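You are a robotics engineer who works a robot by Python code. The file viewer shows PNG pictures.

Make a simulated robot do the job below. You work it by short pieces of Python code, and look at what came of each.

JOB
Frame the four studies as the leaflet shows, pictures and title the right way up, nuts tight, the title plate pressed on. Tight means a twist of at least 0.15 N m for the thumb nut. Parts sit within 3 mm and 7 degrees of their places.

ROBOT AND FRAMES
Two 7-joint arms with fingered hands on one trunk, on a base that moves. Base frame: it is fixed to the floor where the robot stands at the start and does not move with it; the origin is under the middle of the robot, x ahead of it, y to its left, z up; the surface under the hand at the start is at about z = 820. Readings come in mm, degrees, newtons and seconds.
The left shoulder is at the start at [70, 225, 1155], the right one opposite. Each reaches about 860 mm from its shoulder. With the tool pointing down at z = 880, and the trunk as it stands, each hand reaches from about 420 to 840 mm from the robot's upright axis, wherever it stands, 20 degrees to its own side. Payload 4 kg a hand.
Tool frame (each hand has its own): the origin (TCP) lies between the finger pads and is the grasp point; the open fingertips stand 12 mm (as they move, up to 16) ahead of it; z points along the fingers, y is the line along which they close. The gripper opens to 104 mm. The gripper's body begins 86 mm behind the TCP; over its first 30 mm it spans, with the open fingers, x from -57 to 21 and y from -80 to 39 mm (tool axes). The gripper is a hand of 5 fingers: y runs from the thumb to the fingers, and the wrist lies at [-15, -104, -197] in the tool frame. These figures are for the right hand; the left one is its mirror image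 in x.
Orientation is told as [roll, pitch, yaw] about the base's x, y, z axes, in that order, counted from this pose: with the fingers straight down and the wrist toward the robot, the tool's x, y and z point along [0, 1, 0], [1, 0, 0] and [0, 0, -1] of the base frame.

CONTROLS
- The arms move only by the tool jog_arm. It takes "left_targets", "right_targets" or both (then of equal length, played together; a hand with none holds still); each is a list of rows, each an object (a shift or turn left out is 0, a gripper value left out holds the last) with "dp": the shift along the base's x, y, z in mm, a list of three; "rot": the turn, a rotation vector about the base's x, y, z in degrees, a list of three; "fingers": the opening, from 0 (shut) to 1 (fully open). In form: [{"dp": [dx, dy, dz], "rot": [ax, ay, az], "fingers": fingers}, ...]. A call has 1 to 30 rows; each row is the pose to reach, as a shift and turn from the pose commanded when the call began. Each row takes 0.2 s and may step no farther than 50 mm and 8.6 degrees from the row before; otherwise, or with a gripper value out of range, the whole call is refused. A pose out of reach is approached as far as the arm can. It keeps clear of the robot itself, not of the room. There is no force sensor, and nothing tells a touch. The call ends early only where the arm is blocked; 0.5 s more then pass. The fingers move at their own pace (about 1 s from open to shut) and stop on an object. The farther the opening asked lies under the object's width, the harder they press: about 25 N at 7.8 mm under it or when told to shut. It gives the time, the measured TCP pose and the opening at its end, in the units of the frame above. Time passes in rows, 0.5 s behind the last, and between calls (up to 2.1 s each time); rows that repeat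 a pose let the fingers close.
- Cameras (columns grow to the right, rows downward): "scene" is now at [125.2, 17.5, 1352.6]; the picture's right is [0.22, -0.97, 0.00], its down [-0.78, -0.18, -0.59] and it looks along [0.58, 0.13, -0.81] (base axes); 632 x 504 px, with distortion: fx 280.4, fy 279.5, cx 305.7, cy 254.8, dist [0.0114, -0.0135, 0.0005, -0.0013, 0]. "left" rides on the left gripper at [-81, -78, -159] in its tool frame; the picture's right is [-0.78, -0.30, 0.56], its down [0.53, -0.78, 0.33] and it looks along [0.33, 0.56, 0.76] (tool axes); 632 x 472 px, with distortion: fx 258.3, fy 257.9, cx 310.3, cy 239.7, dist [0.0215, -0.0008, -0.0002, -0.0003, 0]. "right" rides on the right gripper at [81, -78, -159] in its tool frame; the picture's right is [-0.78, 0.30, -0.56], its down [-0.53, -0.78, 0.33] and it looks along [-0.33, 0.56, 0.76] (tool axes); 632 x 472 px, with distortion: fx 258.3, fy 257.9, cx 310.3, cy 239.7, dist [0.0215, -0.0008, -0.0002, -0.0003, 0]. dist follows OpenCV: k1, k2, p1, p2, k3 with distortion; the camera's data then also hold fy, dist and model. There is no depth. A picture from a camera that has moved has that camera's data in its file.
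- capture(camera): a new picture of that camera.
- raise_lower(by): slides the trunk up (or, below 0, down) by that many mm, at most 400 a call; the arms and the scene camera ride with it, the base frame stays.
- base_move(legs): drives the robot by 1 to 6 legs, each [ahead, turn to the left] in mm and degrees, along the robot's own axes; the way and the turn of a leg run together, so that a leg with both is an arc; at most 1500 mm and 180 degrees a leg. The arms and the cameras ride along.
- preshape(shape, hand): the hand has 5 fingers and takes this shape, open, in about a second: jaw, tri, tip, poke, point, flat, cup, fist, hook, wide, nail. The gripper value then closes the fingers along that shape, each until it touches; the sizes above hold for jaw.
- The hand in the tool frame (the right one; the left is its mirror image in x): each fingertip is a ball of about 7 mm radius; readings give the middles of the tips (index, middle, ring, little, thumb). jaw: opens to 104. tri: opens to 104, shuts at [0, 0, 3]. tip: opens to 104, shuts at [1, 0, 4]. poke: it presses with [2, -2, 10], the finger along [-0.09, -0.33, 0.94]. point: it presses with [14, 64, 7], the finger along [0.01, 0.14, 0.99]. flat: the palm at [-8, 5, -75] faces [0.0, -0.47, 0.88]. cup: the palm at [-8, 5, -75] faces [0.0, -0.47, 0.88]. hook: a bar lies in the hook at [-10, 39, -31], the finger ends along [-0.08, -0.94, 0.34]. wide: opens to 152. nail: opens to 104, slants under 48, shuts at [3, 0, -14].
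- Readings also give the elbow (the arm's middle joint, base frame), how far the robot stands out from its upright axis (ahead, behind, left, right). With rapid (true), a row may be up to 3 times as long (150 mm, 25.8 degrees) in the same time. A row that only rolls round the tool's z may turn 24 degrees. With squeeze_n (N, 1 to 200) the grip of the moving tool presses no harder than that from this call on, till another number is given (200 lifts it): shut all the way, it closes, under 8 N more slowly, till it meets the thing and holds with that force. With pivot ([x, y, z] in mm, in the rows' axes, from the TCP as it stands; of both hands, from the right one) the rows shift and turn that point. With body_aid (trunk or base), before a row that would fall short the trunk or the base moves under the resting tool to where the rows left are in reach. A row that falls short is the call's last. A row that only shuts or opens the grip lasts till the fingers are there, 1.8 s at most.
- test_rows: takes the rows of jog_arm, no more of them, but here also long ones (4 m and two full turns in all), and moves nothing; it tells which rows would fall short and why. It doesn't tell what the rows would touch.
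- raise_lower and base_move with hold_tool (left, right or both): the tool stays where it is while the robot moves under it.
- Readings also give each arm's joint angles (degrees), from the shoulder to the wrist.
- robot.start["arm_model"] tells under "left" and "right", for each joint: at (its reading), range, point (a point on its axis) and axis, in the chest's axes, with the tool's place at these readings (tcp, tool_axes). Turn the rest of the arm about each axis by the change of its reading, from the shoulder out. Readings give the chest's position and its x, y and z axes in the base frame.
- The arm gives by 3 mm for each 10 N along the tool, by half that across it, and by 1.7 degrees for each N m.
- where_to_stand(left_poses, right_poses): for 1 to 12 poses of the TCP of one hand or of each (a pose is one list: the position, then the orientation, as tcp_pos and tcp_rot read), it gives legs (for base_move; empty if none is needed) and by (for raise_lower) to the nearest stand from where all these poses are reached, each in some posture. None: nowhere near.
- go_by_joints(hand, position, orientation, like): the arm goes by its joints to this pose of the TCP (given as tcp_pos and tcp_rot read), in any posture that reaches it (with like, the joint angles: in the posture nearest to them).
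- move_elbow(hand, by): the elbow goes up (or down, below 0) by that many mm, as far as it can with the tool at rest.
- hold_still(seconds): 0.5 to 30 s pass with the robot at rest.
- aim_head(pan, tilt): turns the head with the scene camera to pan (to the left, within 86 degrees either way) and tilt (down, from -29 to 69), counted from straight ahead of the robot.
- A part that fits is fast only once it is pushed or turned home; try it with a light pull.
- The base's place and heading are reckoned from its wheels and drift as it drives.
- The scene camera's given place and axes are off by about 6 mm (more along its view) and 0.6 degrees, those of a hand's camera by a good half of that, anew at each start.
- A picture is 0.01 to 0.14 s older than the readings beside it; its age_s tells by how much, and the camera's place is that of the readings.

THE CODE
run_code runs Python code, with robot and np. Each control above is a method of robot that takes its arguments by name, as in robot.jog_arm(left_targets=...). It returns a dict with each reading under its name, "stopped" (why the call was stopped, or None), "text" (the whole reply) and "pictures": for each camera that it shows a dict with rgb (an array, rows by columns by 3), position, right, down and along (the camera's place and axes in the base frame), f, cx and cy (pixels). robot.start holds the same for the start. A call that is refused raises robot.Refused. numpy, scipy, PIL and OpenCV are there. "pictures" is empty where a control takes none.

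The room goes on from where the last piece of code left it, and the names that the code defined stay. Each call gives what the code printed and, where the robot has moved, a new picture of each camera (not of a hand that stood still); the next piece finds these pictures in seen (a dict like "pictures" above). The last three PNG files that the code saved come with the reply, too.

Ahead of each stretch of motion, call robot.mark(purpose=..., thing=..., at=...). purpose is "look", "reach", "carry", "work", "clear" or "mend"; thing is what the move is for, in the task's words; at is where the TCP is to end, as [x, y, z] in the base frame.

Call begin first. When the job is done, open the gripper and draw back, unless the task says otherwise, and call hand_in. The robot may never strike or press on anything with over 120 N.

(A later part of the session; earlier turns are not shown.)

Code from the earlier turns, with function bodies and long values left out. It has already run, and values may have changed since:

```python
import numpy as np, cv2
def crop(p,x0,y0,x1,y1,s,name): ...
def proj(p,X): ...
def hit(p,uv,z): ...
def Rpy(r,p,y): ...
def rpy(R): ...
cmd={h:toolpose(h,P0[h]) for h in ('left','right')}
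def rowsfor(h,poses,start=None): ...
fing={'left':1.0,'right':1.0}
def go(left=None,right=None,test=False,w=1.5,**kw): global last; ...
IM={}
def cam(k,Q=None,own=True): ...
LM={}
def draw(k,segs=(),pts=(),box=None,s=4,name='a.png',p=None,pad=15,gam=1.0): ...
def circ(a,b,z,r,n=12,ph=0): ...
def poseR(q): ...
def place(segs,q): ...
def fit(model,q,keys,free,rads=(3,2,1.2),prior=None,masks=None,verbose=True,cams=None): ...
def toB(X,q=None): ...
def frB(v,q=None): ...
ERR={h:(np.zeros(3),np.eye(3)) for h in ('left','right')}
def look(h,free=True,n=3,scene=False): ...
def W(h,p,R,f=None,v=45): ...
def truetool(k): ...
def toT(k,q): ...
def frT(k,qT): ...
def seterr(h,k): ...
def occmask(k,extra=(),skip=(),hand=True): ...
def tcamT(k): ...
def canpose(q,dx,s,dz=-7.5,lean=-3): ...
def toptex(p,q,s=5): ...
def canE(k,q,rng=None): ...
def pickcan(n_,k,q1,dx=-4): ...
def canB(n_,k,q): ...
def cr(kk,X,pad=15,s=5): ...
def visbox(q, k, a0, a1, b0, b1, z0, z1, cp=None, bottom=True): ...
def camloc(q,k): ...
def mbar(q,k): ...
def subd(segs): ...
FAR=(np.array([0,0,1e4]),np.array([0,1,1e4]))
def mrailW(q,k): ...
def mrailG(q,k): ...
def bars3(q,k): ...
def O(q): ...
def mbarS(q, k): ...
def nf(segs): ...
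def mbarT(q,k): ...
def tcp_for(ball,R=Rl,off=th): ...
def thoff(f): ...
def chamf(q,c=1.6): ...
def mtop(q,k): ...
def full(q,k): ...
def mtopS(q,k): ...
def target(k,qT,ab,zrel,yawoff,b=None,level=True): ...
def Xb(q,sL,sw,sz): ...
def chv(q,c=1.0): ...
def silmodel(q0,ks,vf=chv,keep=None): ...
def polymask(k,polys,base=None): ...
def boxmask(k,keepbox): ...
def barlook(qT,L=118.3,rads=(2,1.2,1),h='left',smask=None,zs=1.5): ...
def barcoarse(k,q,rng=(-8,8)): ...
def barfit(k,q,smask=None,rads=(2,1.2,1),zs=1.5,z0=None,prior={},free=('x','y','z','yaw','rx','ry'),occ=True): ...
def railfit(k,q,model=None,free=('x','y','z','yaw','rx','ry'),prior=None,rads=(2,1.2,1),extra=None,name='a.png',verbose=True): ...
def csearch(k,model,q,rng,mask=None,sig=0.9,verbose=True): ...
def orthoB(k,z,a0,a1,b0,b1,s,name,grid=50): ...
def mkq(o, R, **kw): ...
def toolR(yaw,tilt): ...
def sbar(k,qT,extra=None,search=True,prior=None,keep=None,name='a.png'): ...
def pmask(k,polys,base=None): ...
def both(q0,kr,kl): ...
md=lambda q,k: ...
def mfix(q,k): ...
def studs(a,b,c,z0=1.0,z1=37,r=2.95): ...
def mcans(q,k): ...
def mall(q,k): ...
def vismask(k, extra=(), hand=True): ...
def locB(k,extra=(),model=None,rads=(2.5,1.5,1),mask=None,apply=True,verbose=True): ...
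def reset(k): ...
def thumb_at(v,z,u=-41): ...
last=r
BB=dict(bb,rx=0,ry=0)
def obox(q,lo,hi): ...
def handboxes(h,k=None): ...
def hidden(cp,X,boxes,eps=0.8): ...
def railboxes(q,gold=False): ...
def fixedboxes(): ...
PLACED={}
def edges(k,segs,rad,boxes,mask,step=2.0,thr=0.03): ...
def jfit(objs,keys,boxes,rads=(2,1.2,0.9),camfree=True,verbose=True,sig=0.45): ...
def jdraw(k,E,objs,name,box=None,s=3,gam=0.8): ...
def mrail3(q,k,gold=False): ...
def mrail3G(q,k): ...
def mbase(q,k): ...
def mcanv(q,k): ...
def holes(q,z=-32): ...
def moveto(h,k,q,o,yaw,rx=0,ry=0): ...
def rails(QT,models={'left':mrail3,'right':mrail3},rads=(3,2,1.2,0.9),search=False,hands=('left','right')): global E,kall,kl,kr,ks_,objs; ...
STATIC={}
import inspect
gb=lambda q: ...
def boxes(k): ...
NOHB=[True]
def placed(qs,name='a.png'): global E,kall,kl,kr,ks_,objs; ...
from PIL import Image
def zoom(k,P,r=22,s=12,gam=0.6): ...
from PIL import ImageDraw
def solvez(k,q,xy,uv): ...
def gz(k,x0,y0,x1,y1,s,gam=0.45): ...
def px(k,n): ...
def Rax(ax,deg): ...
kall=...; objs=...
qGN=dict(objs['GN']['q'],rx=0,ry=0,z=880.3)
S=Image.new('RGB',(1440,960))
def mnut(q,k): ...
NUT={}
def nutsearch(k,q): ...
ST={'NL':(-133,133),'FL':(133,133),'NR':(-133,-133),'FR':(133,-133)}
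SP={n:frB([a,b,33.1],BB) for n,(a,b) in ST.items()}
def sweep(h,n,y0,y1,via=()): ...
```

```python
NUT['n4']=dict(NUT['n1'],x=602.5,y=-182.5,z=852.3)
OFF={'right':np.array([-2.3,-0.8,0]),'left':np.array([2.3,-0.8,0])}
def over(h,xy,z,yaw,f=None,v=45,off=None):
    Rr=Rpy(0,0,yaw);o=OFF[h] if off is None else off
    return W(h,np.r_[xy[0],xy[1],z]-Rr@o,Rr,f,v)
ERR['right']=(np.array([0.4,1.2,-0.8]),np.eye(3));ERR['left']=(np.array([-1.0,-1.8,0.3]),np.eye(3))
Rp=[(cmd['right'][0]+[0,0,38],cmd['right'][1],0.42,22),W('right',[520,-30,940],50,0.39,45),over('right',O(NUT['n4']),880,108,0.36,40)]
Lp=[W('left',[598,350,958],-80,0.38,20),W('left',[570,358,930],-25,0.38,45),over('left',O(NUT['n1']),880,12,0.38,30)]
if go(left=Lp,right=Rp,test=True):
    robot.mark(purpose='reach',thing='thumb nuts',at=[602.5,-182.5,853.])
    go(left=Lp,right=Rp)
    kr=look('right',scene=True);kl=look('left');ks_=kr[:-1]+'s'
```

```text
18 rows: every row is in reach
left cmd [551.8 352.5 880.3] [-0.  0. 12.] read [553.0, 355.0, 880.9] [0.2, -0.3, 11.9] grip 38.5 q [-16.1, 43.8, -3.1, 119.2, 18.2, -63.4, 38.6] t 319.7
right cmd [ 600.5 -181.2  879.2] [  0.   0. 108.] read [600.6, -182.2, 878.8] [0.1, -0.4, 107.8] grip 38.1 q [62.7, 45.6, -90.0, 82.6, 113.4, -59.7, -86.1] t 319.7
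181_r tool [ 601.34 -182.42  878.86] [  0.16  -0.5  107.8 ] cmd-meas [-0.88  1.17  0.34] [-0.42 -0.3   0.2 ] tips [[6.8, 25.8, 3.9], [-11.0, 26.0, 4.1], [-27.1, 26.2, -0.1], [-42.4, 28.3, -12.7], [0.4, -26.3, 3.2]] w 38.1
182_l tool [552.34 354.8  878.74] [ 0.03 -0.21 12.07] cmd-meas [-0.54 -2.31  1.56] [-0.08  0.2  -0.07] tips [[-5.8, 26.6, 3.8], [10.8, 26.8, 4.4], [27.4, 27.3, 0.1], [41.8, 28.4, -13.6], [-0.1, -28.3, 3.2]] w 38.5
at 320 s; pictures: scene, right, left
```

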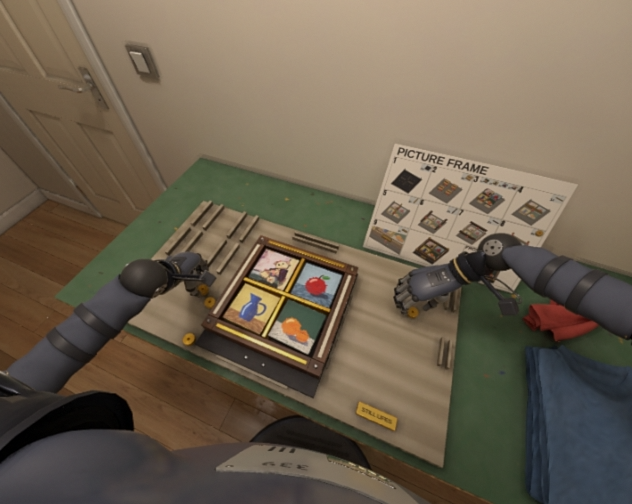

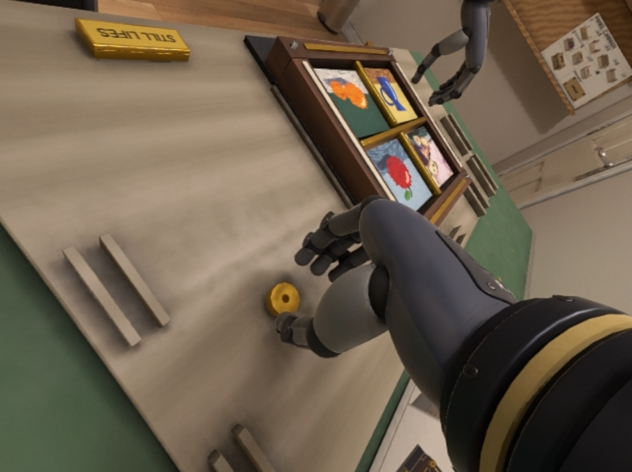

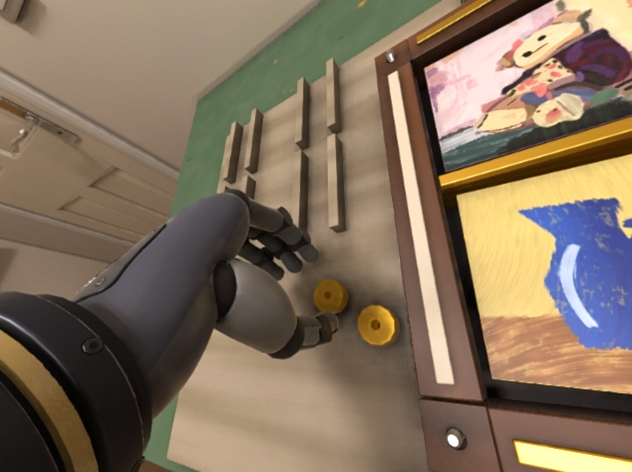

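```python
NOHB[0]=False
def static():
    o=dict(board=dict(model=mbase2,q=dict(BB),w=1.0),can=dict(model=mcanv,q=dict(BB),w=0.3))
    for n,v in STATIC.items(): o[n]=dict(v)
    return o
def mbase2(q,k):
    P=lambda *a:np.array(a,float);s=[]
    for g in(-1,1): s+=[(P(-184,g*110,0),P(-184,g*149,0)),(P(-183,g*150,0),P(-152,g*150,0))]
    return s
def boxes(k): return fixedboxes()+sum([handboxes(h,kall[h]) for h in kall if k[-1]!=h[0]],[])
kall={'left':kl,'right':kr};objs=static()
objs['n1']=dict(model=mnut,q=nutsearch(kl,NUT['n1']),free=('x','y','yaw'),keys=[kl])
objs['n2']=dict(model=mnut,q=dict(NUT['n2']),keys=[kl,ks_])
objs['n4']=dict(model=mnut,q=nutsearch(kr,NUT['n4']),free=('x','y','yaw'),keys=[kr])
E=jfit(objs,[kl,kr,ks_],boxes,rads=(2,1.2,0.9))
for h,k,n in (('left',kl,'n1'),('right',kr,'n4')):
    t,Rr=truetool(k);print(h,'tool',t.round(1),'nut in tool',(Rr.T@(O(objs[n]['q'])-t)).round(1));seterr(h,k);print(ERR[h][0].round(1))
jdraw(kl,E,objs,'a.png',box=(250,200,500,470),s=4);jdraw(kr,E,objs,'b.png',box=(220,200,400,380),s=5)
crop(IM[kr],395,0,505,120,9,'c.png')
```

```text
182_l [ 0.   -1.22  1.44  0.12  0.03  0.  ]
181_r [ 0.57  1.57 -0.2   0.01 -0.05 -0.15]
181_s [ 0.44  0.34 -0.88 -0.05 -0.02 -0.04]
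board {} {'181_r': (17, 0.36), '181_s': (28, 0.66)}
can {} {'182_l': (99, 0.46), '181_r': (60, 0.36), '181_s': (210, 0.37)}
WL {} {'182_l': (328, 0.47), '181_r': (139, 0.11), '181_s': (181, 0.14)}
WR {} {'181_r': (361, 0.17), '181_s': (262, 0.21)}
GF {} {'182_l': (220, 0.22), '181_r': (112, 0.28), '181_s': (213, 0.13)}
GN {} {'182_l': (167, 0.55), '181_r': (228, 0.31), '181_s': (314, 0.12)}
n1 {'x': (550.99, 0.1), 'y': (356.1, 0.12), 'yaw': (18.34, 1.77)} {'182_l': (76, 0.27)}
n2 {} {'182_l': (76, 0.27), '181_s': (23, 0.23)}
n4 {'x': (604.83, 0.29), 'y': (-182.74, 0.17), 'yaw': (11.65, 1.6)} {'181_r': (75, 0.12)}
left tool [552.3 353.9 880.3] nut in tool [ 2.3 -0.9 28.1]
[-0.5 -1.4 -0. ]
right tool [ 602.3 -181.   878.7] nut in tool [-1.9 -2.7 26.4]
[-1.8 -0.3  0.5]
a.png box (250, 200, 500, 470) scale 4
b.png box (220, 200, 400, 380) scale 5
at 320 s; pictures: a.png, b.png, c.png
```

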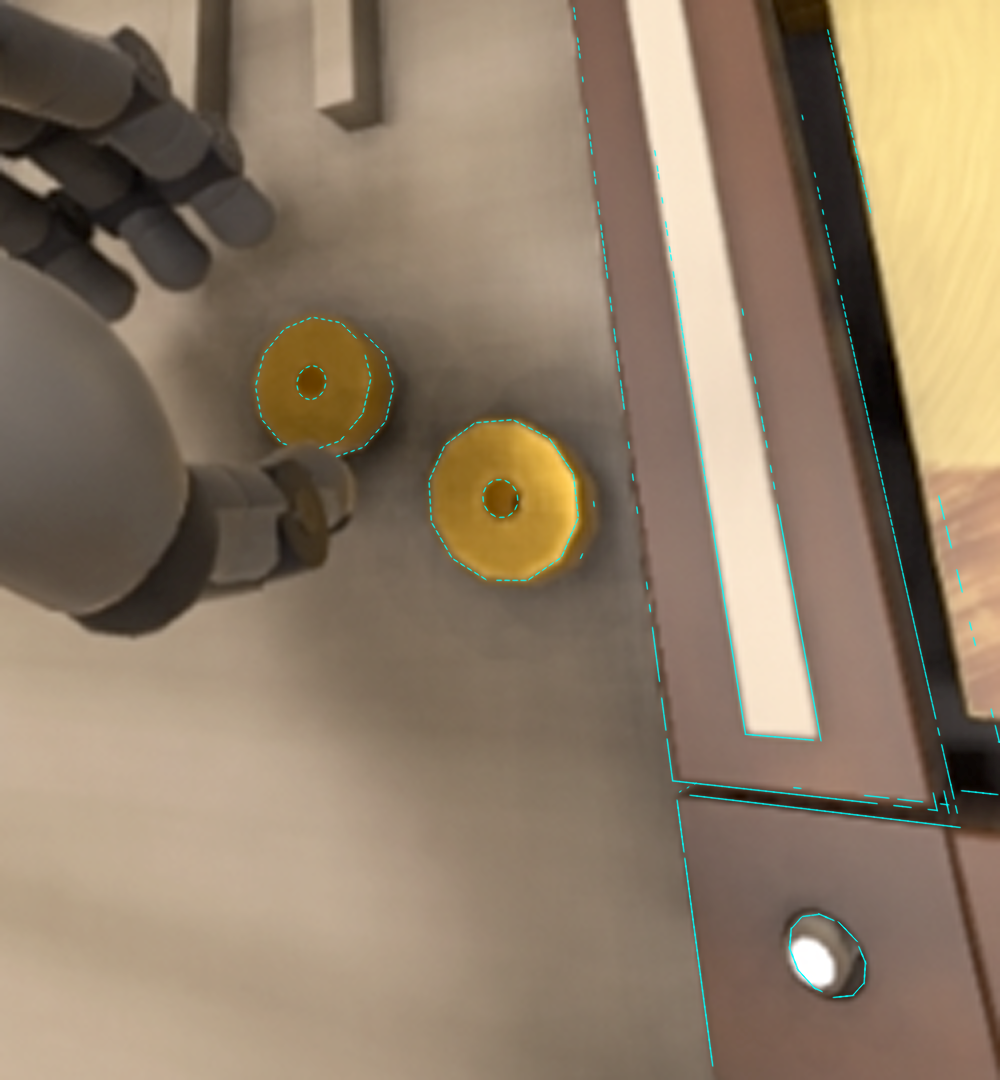

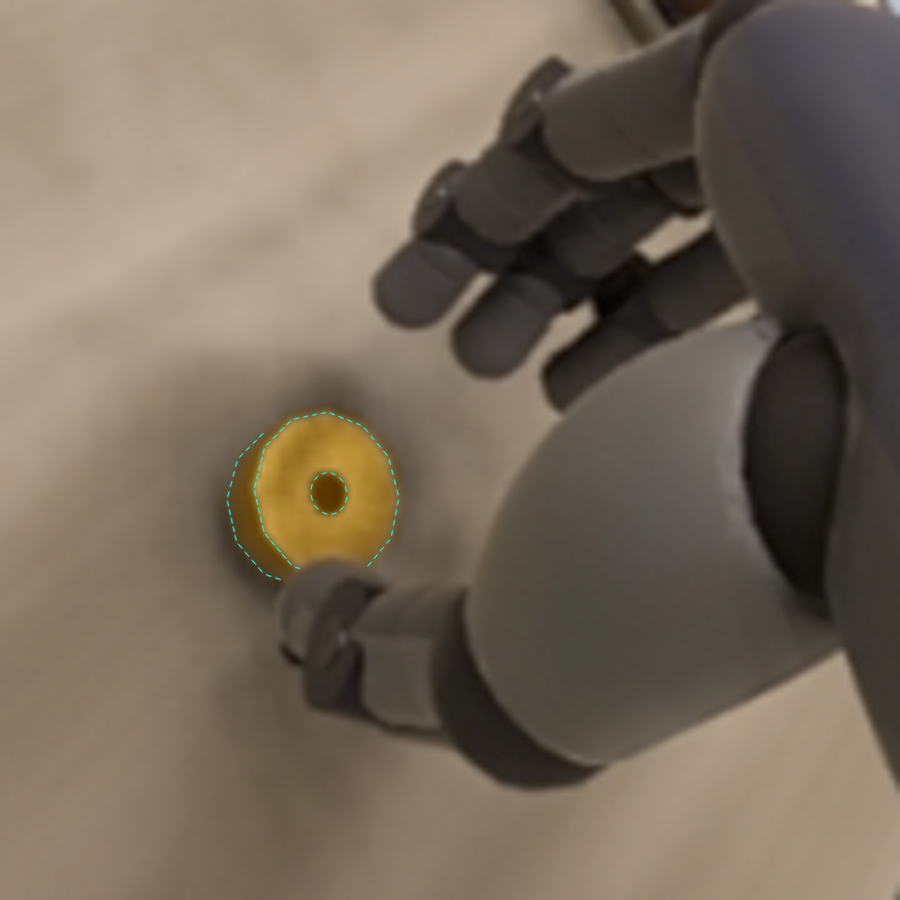

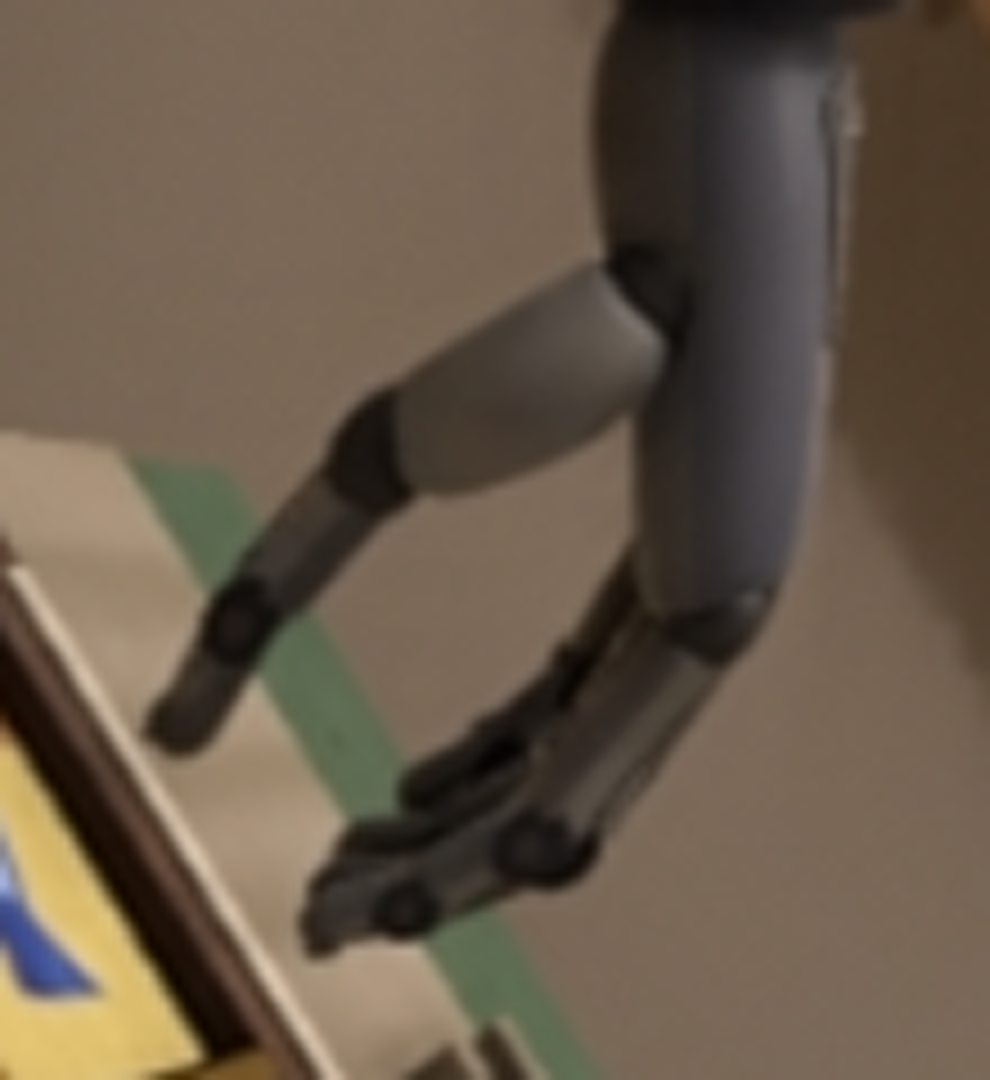

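```python
NUT['n1']=objs['n1']['q'];NUT['n4']=objs['n4']['q']
ERR['right']=(np.array([-1.2,0.2,0.2]),ERR['right'][1])
go(left=[over('left',O(NUT['n1']),866,12,0.38,9),over('left',O(NUT['n1']),852.8,12,0.38,5)],right=[over('right',O(NUT['n4']),866,108,0.36,9),over('right',O(NUT['n4']),852.8,108,0.36,5)])
def grip2(f,hands=('left','right'),**kw):
    global last
    r=robot.jog_arm(**{h+'_targets':[{'fingers':float(f)}] for h in hands},**kw);last=r
    for h in hands: fing[h]=f;print(h,'grip',r[h+'_grip_width'],r[h+'_fingertips'],r[h+'_tcp_pos'],r['stopped'],'t',r['t'])
    return r
grip2(0,squeeze_n=12)
kr=look('right',free=False);kl=look('left',free=False)
S=Image.new('RGB',(1280,640));S.paste(gz(kl,270,240,370,340,6,0.7).resize((640,640)),(0,0));S.paste(gz(kr,250,240,350,340,6,0.7).resize((640,640)),(640,0));S.save('a.png')
```

```text
left cmd [551.8 352.6 852.8] [-0.2  0.2 11.9] read [552.7, 354.1, 853.1] [0.1, 0.3, 12.0] grip 38.5 q [-15.8, 41.9, -5.1, 115.1, 16.3, -60.1, 37.9] t 321.4
right cmd [ 601.2 -182.5  853. ] [ -0.1   0.5 108.3] read [601.8, -184.1, 853.0] [-0.2, 0.5, 108.3] grip 38.1 q [60.4, 43.6, -90.1, 79.3, 112.2, -58.5, -88.4] t 321.4
left grip 20.4 [[-5.9, 17.1, 4.3], [10.7, 17.5, 4.1], [28.2, 12.2, -0.5], [41.6, 13.9, -11.8], [-0.9, -17.7, 3.0]] [553.0, 354.1, 853.0] None t 322.9
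right grip 17.2 [[5.4, 16.1, 3.3], [-11.5, 15.4, 4.6], [-26.8, 9.5, -0.6], [-41.7, 11.8, -12.8], [0.7, -17.2, 3.2]] [601.9, -183.9, 853.3] None t 322.9
183_r tool [ 602.65 -183.44  853.  ] [ -0.13   0.51 108.22] cmd-meas [-1.45  0.95  0.  ] [0.01 0.03 0.12] tips [[5.4, 16.1, 3.3], [-11.5, 15.4, 4.6], [-26.8, 9.5, -0.6], [-41.7, 11.8, -12.8], [0.7, -17.2, 3.2]] w 17.2
184_l tool [553.54 353.71 852.09] [ 0.02  0.25 11.98] cmd-meas [-1.75 -1.1   0.66] [-0.17 -0.08 -0.05] tips [[-5.9, 17.1, 4.3], [10.7, 17.5, 4.1], [28.2, 12.2, -0.5], [41.6, 13.9, -11.8], [-0.9, -17.7, 3.0]] w 20.4
at 323 s; pictures: scene, right, left, a.png
```

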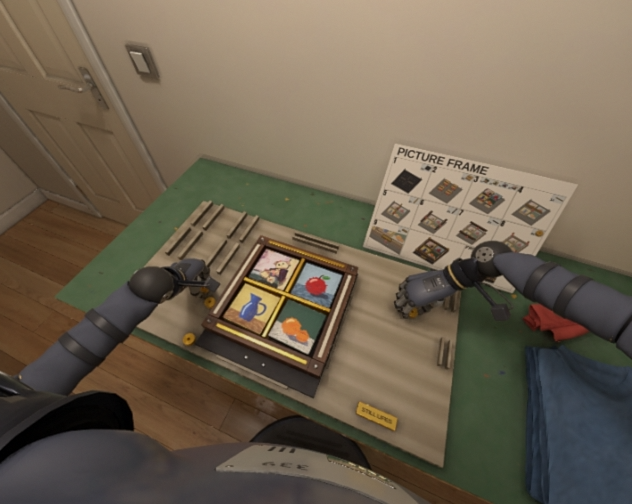

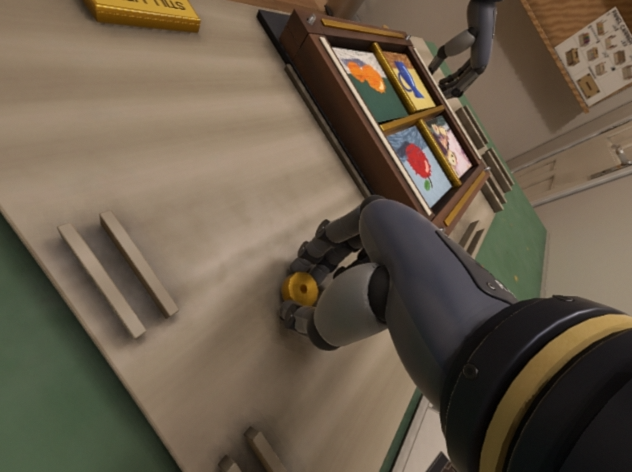

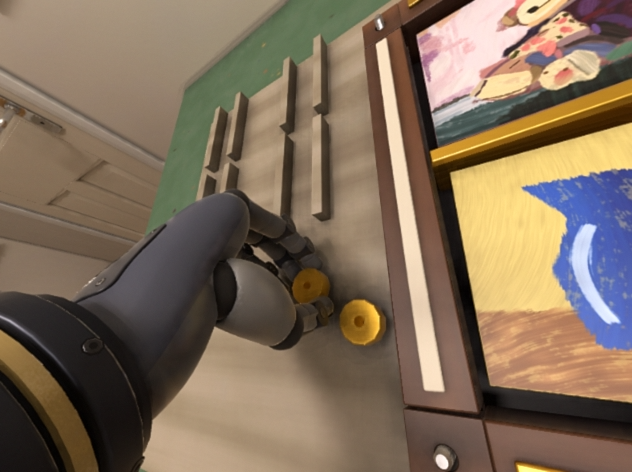

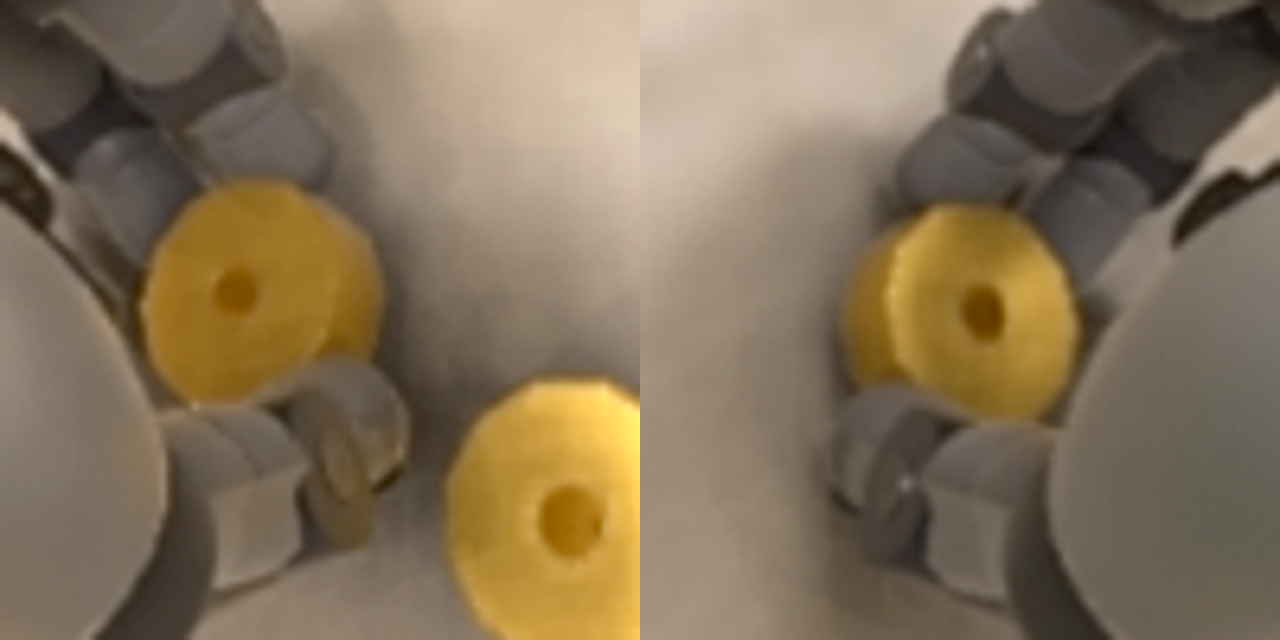

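```python
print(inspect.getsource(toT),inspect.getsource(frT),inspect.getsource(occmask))
def thumbmask(h):
    m=np.zeros((472,632),np.uint8)
    P={'right':[(270,303),(282,298.5),(292,299.5),(305,304.5),(314,304),(316,288),(330,270),(420,270),(420,380),(270,380)],
       'left':[(340,299),(326,293.5),(316,295.5),(304,301),(296,301),(292,285),(280,265),(200,265),(200,380),(340,380)]}[h]
    cv2.fillPoly(m,[np.array(P).round().astype(np.int32)],1);return m
def nutfit(h,k,q,free=('x','y','yaw','rx','ry'),prior=None,search=True,verbose=True):
    m=thumbmask(h)
    if search:
        q=csearch(k,mnut,q,dict(u=(3,1),v=(3,1),yaw=(12.5,5)),mask=m,verbose=False)
    q=fit(mnut,q,[k],free,rads=(2,1.2,1),masks={k:m},prior=prior,verbose=verbose)
    t,Rr=truetool(k);print(h,'nut in tool',(Rr.T@(O(q)-t)).round(2),'axis in tool',np.degrees((Rr.T@poseR(q)[:,2])[:2]).round(1),'yaw-tool',round((q['yaw']-rpy(Rr)[2])%30,1))
    return q
def nutpic(items,name='a.png',r=32,s=9):
    S=Image.new('RGB',(2*r*s*len(items),2*r*s))
    for i,(k,q) in enumerate(items):
        im,(x0,y0)=zoom(k,O(q),r=r,s=s,gam=0.7);d=ImageDraw.Draw(im)
        for a,b in nf(place(mnut(q,k),q)):
            u=(proj(cam(k),np.array([a,b]))-[x0,y0]+0.5)*s;d.line([tuple(u[0]),tuple(u[1])],fill=(0,255,255))
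        S.paste(im,(2*r*s*i,0))
    S.save(name)
kall={'left':kl,'right':kr};objs=static();objs['n2']=dict(model=mnut,q=dict(NUT['n2']),keys=[kl])
E=jfit(objs,[kl,kr],boxes,rads=(2,1.2,0.9))
HN={'left':nutfit('left',kl,NUT['n1']),'right':nutfit('right',kr,NUT['n4'])}
nutpic([(kl,HN['left']),(kr,HN['right'])])
```

```text
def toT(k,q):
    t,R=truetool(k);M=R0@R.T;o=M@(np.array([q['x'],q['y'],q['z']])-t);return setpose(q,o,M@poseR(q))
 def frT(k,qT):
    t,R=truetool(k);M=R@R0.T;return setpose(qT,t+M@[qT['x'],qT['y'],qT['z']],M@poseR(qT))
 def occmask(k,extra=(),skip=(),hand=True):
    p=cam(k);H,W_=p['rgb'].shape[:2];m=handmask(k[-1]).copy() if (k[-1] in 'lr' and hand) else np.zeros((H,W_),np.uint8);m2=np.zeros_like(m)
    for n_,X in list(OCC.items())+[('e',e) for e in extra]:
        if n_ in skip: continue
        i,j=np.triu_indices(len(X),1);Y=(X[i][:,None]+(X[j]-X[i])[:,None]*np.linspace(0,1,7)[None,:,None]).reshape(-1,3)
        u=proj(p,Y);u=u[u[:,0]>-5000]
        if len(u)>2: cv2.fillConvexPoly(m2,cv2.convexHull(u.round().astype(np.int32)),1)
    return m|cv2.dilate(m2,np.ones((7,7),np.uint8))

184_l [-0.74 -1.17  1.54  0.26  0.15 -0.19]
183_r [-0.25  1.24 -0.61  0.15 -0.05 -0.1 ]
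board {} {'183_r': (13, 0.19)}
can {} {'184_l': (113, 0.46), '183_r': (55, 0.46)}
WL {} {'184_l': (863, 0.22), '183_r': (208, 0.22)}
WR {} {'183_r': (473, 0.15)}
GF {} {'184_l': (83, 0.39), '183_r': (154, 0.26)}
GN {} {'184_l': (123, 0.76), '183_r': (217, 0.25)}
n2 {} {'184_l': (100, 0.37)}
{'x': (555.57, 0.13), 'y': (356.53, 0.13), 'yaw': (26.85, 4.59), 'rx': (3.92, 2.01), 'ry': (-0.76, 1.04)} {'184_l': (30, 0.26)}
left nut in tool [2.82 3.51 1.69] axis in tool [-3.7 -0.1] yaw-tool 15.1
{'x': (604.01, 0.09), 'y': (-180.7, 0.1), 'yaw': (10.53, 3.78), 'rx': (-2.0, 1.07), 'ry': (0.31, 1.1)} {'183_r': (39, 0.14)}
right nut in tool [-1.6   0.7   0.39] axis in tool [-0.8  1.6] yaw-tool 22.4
at 323 s; pictures: a.png
```

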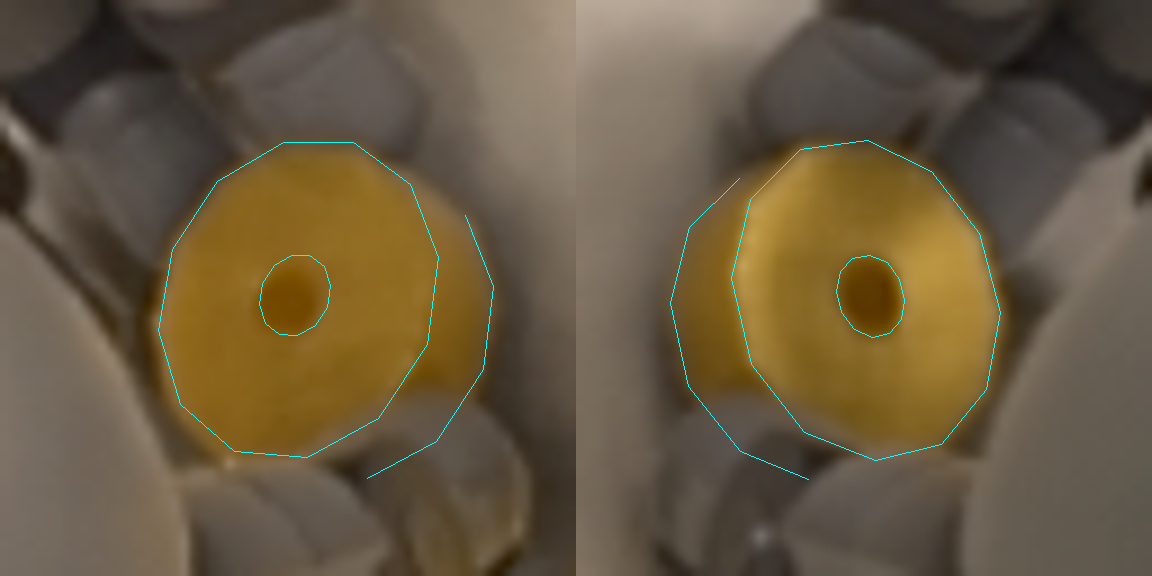

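```python
for n in ('n1','n4'):
    if n in LM: LM[n]['gone']=True
HT={'left':toT(kl,HN['left']),'right':toT(kr,HN['right'])}
OFF={'right':np.array([-2.0,0.3,0]),'left':np.array([2.0,1.5,0])}
Lp=[(cmd['left'][0]+[0,0,20],cmd['left'][1],0,8),(cmd['left'][0]+[-6,-4,62],cmd['left'][1],0,16),over('left',SP['NL'],928,22,0,25)]
Rp=[(cmd['right'][0]+[0,0,20],cmd['right'][1],0,8),(cmd['right'][0]+[4,10,62],cmd['right'][1],0,16),over('right',SP['FR'],928,112,0,35)]
if go(left=Lp,right=Rp,test=True):
    robot.mark(purpose='carry',thing='thumb nuts to the studs',at=[float(SP['FR'][0]),float(SP['FR'][1]),900.])
    go(left=Lp,right=Rp)
    kr=look('right',scene=True);kl=look('left');ks_=kr[:-1]+'s';kall={'left':kl,'right':kr}
    objs=static();E=jfit(objs,[kl,kr,ks_],boxes,rads=(2,1.2,0.9))
    HN={h:nutfit(h,kall[h],frT(kall[h],HT[h])) for h in kall}
    nutpic([(kl,HN['left']),(kr,HN['right'])],r=40,s=8)
```

```text
12 rows: every row is in reach
left cmd [460.5 284.9 928. ] [-0.1  0.2 21.9] read [460.3, 287.1, 927.6] [0.1, 0.1, 22.1] grip 20.4 q [-26.8, 36.2, -5.8, 142.9, 0.2, -83.3, 52.4] t 325.8
right cmd [674.7 -20.  928.2] [ -0.1   0.5 112.3] read [674.2, -20.2, 930.1] [-0.2, 0.5, 112.2] grip 16.7 q [70.7, 17.9, -88.9, 61.7, 112.7, -66.0, -79.3] t 325.8
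185_r tool [675.67 -20.74 928.84] [ -0.14   0.42 112.18] cmd-meas [-0.99  0.73 -0.64] [-0.1   0.04  0.17] tips [[5.8, 14.7, 3.7], [-11.3, 15.6, 3.9], [-26.0, 9.3, 0.1], [-41.7, 11.8, -12.8], [0.6, -18.5, 3.1]] w 16.7
186_l tool [461.73 287.22 928.1 ] [-0.05 -0.05 22.01] cmd-meas [-1.25 -2.27 -0.14] [-0.17  0.24 -0.08] tips [[-5.9, 17.1, 4.3], [10.7, 17.5, 4.1], [28.2, 12.2, -0.5], [41.6, 13.9, -11.8], [-0.3, -18.0, 3.1]] w 20.4
186_l [-0.97 -1.78  0.9   0.    0.1  -0.11]
185_r [ 0.51 -0.56  0.79 -0.13 -0.04 -0.04]
185_s [ 0.19  0.78 -1.14 -0.04 -0.05 -0.06]
board {} {'186_l': (9, 0.21), '185_r': (31, 0.37), '185_s': (20, 0.44)}
can {} {'186_l': (237, 0.47), '185_r': (246, 0.48), '185_s': (190, 0.39)}
WL {} {'186_l': (460, 0.22), '185_r': (255, 0.26), '185_s': (98, 0.08)}
WR {} {'185_r': (671, 0.21), '185_s': (260, 0.23)}
GF {} {'186_l': (321, 0.22), '185_r': (143, 0.52), '185_s': (160, 0.17)}
GN {} {'186_l': (572, 0.36), '185_r': (418, 0.25), '185_s': (235, 0.12)}
{'x': (461.56, 0.14), 'y': (289.8, 0.11), 'yaw': (56.15, 4.26), 'rx': (-0.83, 1.61), 'ry': (-1.74, 1.21)} {'186_l': (37, 0.28)}
left nut in tool [3.78 2.47 1.69] axis in tool [-0.3 -2. ] yaw-tool 4.3
{'x': (679.13, 0.1), 'y': (-20.92, 0.11), 'yaw': (26.85, 3.96), 'rx': (-1.57, 1.57), 'ry': (2.67, 1.34)} {'185_r': (35, 0.19)}
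right nut in tool [-2.85 -0.31  0.37] axis in tool [-2.7  1.2] yaw-tool 4.7
at 326 s; pictures: scene, right, left, a.png
```

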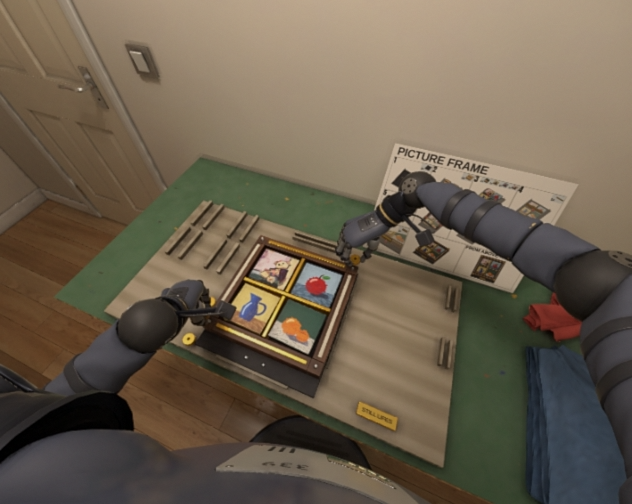

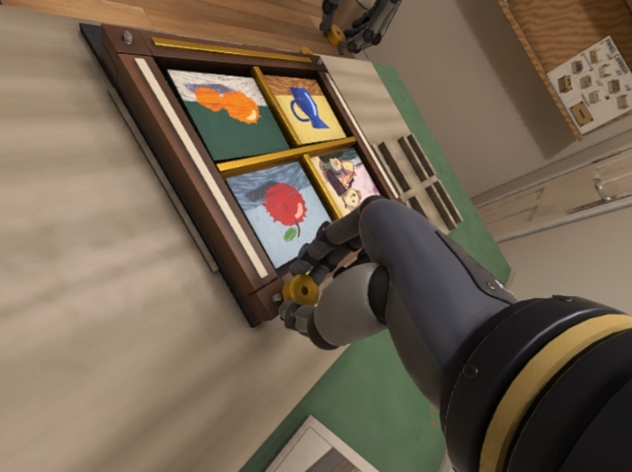

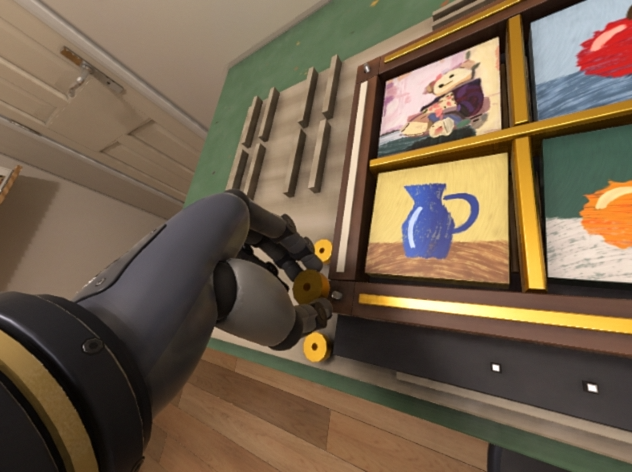

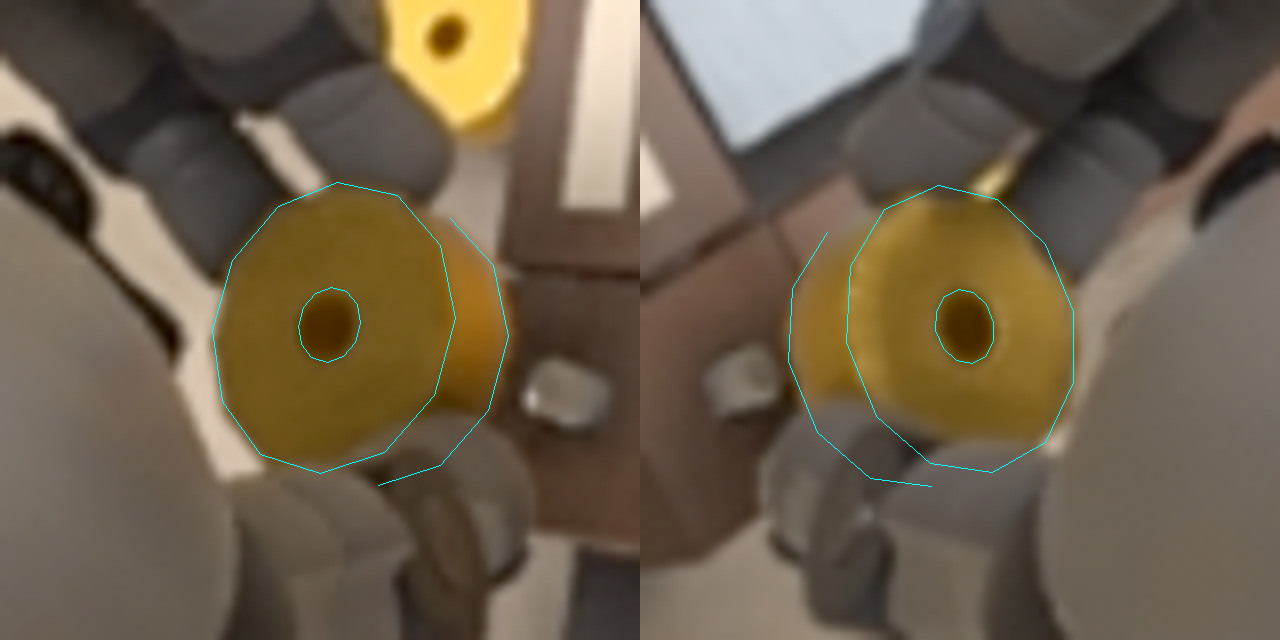

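```python
def mstud(q,k):
    c=camloc(q,k);d=np.array([c[0],c[1],0]);d/=np.linalg.norm(d);n=np.array([-d[1],d[0],0]);s=[]
    for g in(-1,1): s.append((g*2.95*n+[0,0,-6.5],g*2.95*n+[0,0,-1.0]))
    a0=np.arctan2(d[1],d[0]);t=a0+np.radians(np.arange(90,271,30))
    P=np.c_[2.95*np.cos(t),2.95*np.sin(t),np.full(len(t),-0.9)]
    P[2:-2]=np.c_[2.5*np.cos(t),2.5*np.sin(t),np.full(len(t),-0.4)][2:-2]
    s+=list(zip(P[:-1],P[1:]))
    t=a0+np.radians(np.arange(-90,91,30));P=np.c_[2.95*np.cos(t),2.95*np.sin(t),np.full(len(t),-7.2)]
    return s+list(zip(P[:-1],P[1:]))
STUD={}
for n,keys in (('NL',['186_l','184_l','182_l','179_r','141_l']),('FR',['185_r','164_r','179_r','180_l']),('NR',['185_r','140_r','179_r','142_r']),('FL',['164_r','186_l','184_l','182_l','162_r'])):
    q=dict(x=SP[n][0],y=SP[n][1],z=887.7,yaw=0,rx=0,ry=0)
    STUD[n]=fit(mstud,q,keys,('x','y','z'),rads=(2,1.2,1),masks={k:None for k in keys});print(n,toB(O(STUD[n]),BB).round(2))
    for k in keys[:2]:
        q=fit(mstud,STUD[n],[k],('x','y'),rads=(1.2,1),masks={k:None},verbose=False);print('   ',k,toB(O(q),BB).round(2))
S=Image.new('RGB',(1440,960))
for i,(k,q,m) in enumerate((('186_l',STUD['NL'],mstud),('185_r',STUD['FR'],mstud),('164_r',STUD['FL'],mstud),('185_r',HN['left'],mnut),('185_s',HN['right'],mnut),('179_r',STUD['NL'],mstud))):
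    r=12 if m is mstud else 20;s=240//r
    im,(x0,y0)=zoom(k,O(q)-[0,0,4],r=r,s=s,gam=0.7);d=ImageDraw.Draw(im)
    for a,b in nf(place(m(q,k),q)):
        u=(proj(cam(k),np.array([a,b]))-[x0,y0]+0.5)*s;d.line([tuple(u[0]),tuple(u[1])],fill=(0,255,255))
    S.paste(im,((i%3)*480,(i//3)*480))
S.save('a.png')
```

```text
{'x': (461.8, 0.06), 'y': (288.63, 0.06), 'z': (887.39, 0.15)} {'186_l': (10, 0.43), '184_l': (8, 0.5), '182_l': (11, 0.35), '179_r': (7, 0.49), '141_l': (14, 0.38)}
NL [-132.76  132.89   40.09]
    186_l [-132.13  132.98   40.09]
    184_l [-132.57  132.66   40.09]
{'x': (677.88, 0.12), 'y': (-19.41, 0.15), 'z': (887.54, 0.18)} {'185_r': (14, 0.2), '164_r': (13, 0.41), '179_r': (9, 0.13), '180_l': (10, 0.33)}
FR [ 133.3  -133.18   40.24]
    185_r [ 133.16 -133.27   40.24]
    164_r [ 133.7  -133.6    40.24]
{'x': (415.85, 0.09), 'y': (27.17, 0.12), 'z': (887.75, 0.13)} {'185_r': (14, 0.13), '140_r': (11, 0.26), '179_r': (7, 0.31), '142_r': (14, 0.11)}
NR [-132.84 -132.57   40.45]
    185_r [-132.86 -132.49   40.45]
    140_r [-132.59 -132.76   40.45]
{'x': (723.87, 0.13), 'y': (243.11, 0.08), 'z': (887.46, 0.14)} {'164_r': (13, 0.41), '186_l': (10, 0.25), '184_l': (13, 0.28), '182_l': (10, 0.12), '162_r': (12, 0.3)}
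FL [133.24 133.34  40.16]
    164_r [133.25 133.39  40.16]
    186_l [132.82 132.98  40.16]
at 326 s; pictures: a.png
```

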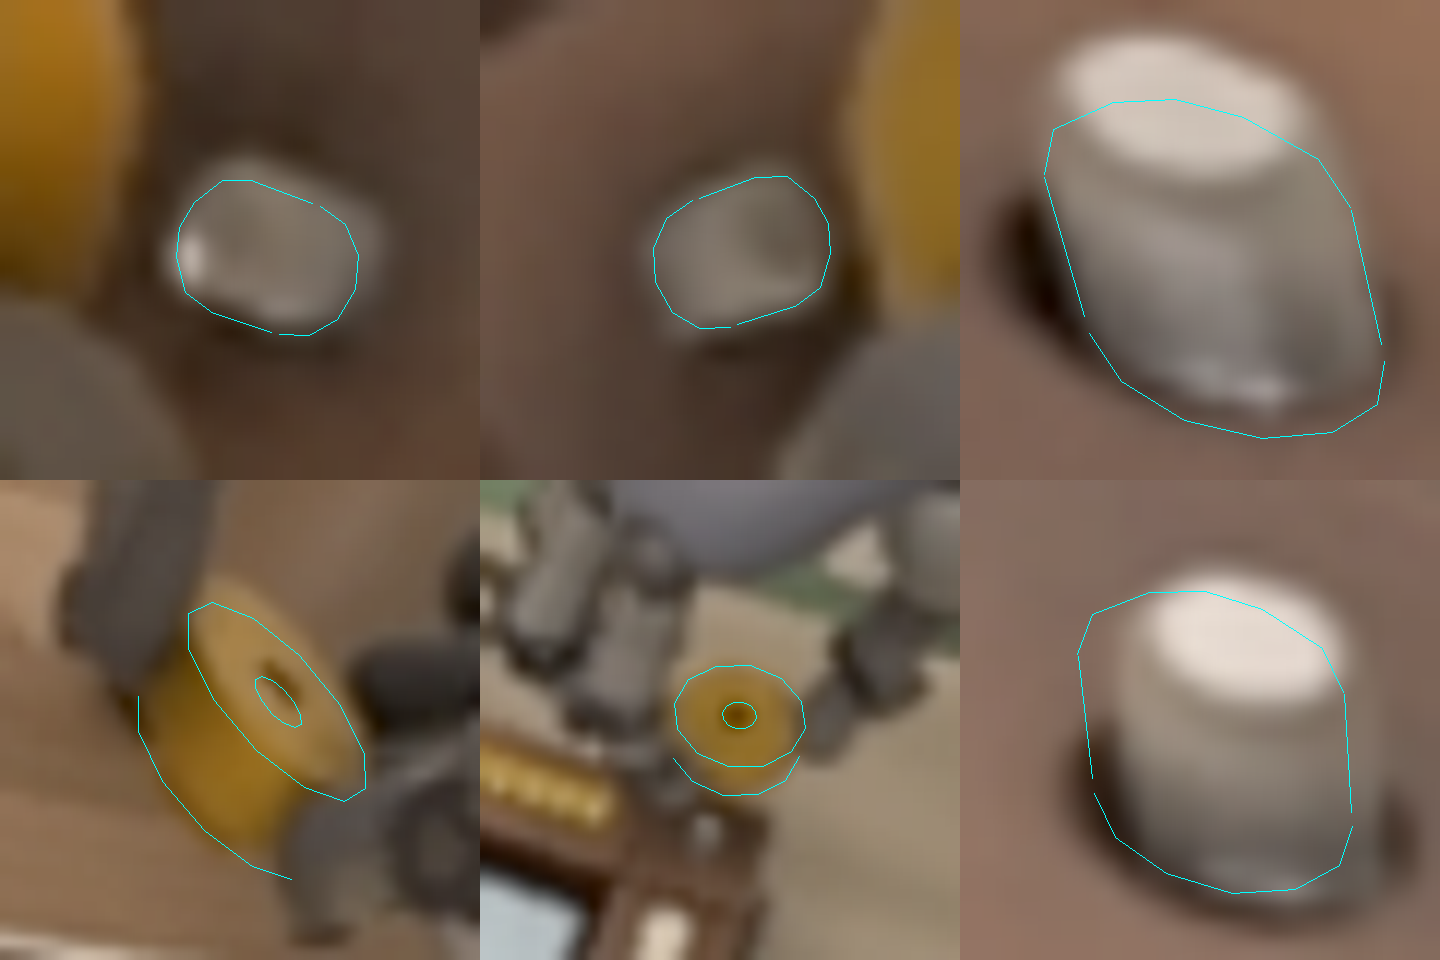

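```python
def yellowmask(k,q,grow=2):
    im=IM[k]['rgb'].astype(float);r,g,b=im[...,0],im[...,1],im[...,2]
    y=((r+g)/2-b)/(r+g+b+1)>0.2
    return (cv2.dilate(y.astype(np.uint8),np.ones((2*grow+1,)*2,np.uint8))==0).astype(np.uint8)
def nut2(h,q,other,free=('x','y','z','rx','ry'),prior=None,verbose=True):
    k=kall[h];ms={k:thumbmask(h)};ms.update({o:yellowmask(o,q,1) for o in other})
    pr=dict(rx=(0,2.5),ry=(0,2.5));pr.update(prior or {})
    q=fit(mnut,q,[k]+other,free,rads=(2,1.2,1),masks=ms,prior=pr,verbose=verbose)
    t,Rr=truetool(k);print(h,'nut B',toB(O(q),BB).round(2),'in tool',(Rr.T@(O(q)-t)).round(2),'tilt',round(q['rx'],1),round(q['ry'],1))
    return q
HN['left']=nut2('left',HN['left'],[kr]);HN['right']=nut2('right',HN['right'],[ks_])
for k,q in ((kr,HN['left']),):
    u=proj(cam(k),O(q)[None])[0];print(u)
# hole centres by hand
ul=np.array([283/12,(683-480)/12])+ (proj(cam(kr),(O(frT(kl,HT['left']))-[0,0,4])[None])[0].astype(int)-20)-0.5
S=Image.new('RGB',(1440,480))
for i,(k,q) in enumerate(((kr,HN['left']),(kl,HN['left']),(kr,HN['right']))):
    r=20;s=12
    im,(x0,y0)=zoom(k,O(q)-[0,0,2],r=r,s=s,gam=0.7);d=ImageDraw.Draw(im);print(k,x0,y0)
    for a,b in nf(place(mnut(q,k),q)):
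        u=(proj(cam(k),np.array([a,b]))-[x0,y0]+0.5)*s;d.line([tuple(u[0]),tuple(u[1])],fill=(0,255,255))
    S.paste(im,(i*480,0))
S.save('a.png')
```

```text
{'x': (461.11, 0.12), 'y': (288.61, 0.16), 'z': (929.11, 0.15), 'rx': (0.85, 0.82), 'ry': (0.16, 0.78)} {'186_l': (34, 0.25), '185_r': (28, 0.12)}
left nut B [-133.44  132.75   81.81] in tool [ 2.85  1.6  -0.19] tilt 0.9 0.2
{'x': (679.42, 0.16), 'y': (-20.23, 0.27), 'z': (928.02, 0.44), 'rx': (-1.69, 1.27), 'ry': (1.42, 1.12)} {'185_r': (34, 0.25), '185_s': (27, 0.16)}
right nut B [ 134.95 -133.72   80.72] in tool [-3.37  0.23  1.42] tilt -1.7 1.4
[337.94981825  32.48876864]
185_r 317 13
186_l 288 266
185_r 282 270
at 326 s; pictures: a.png
```

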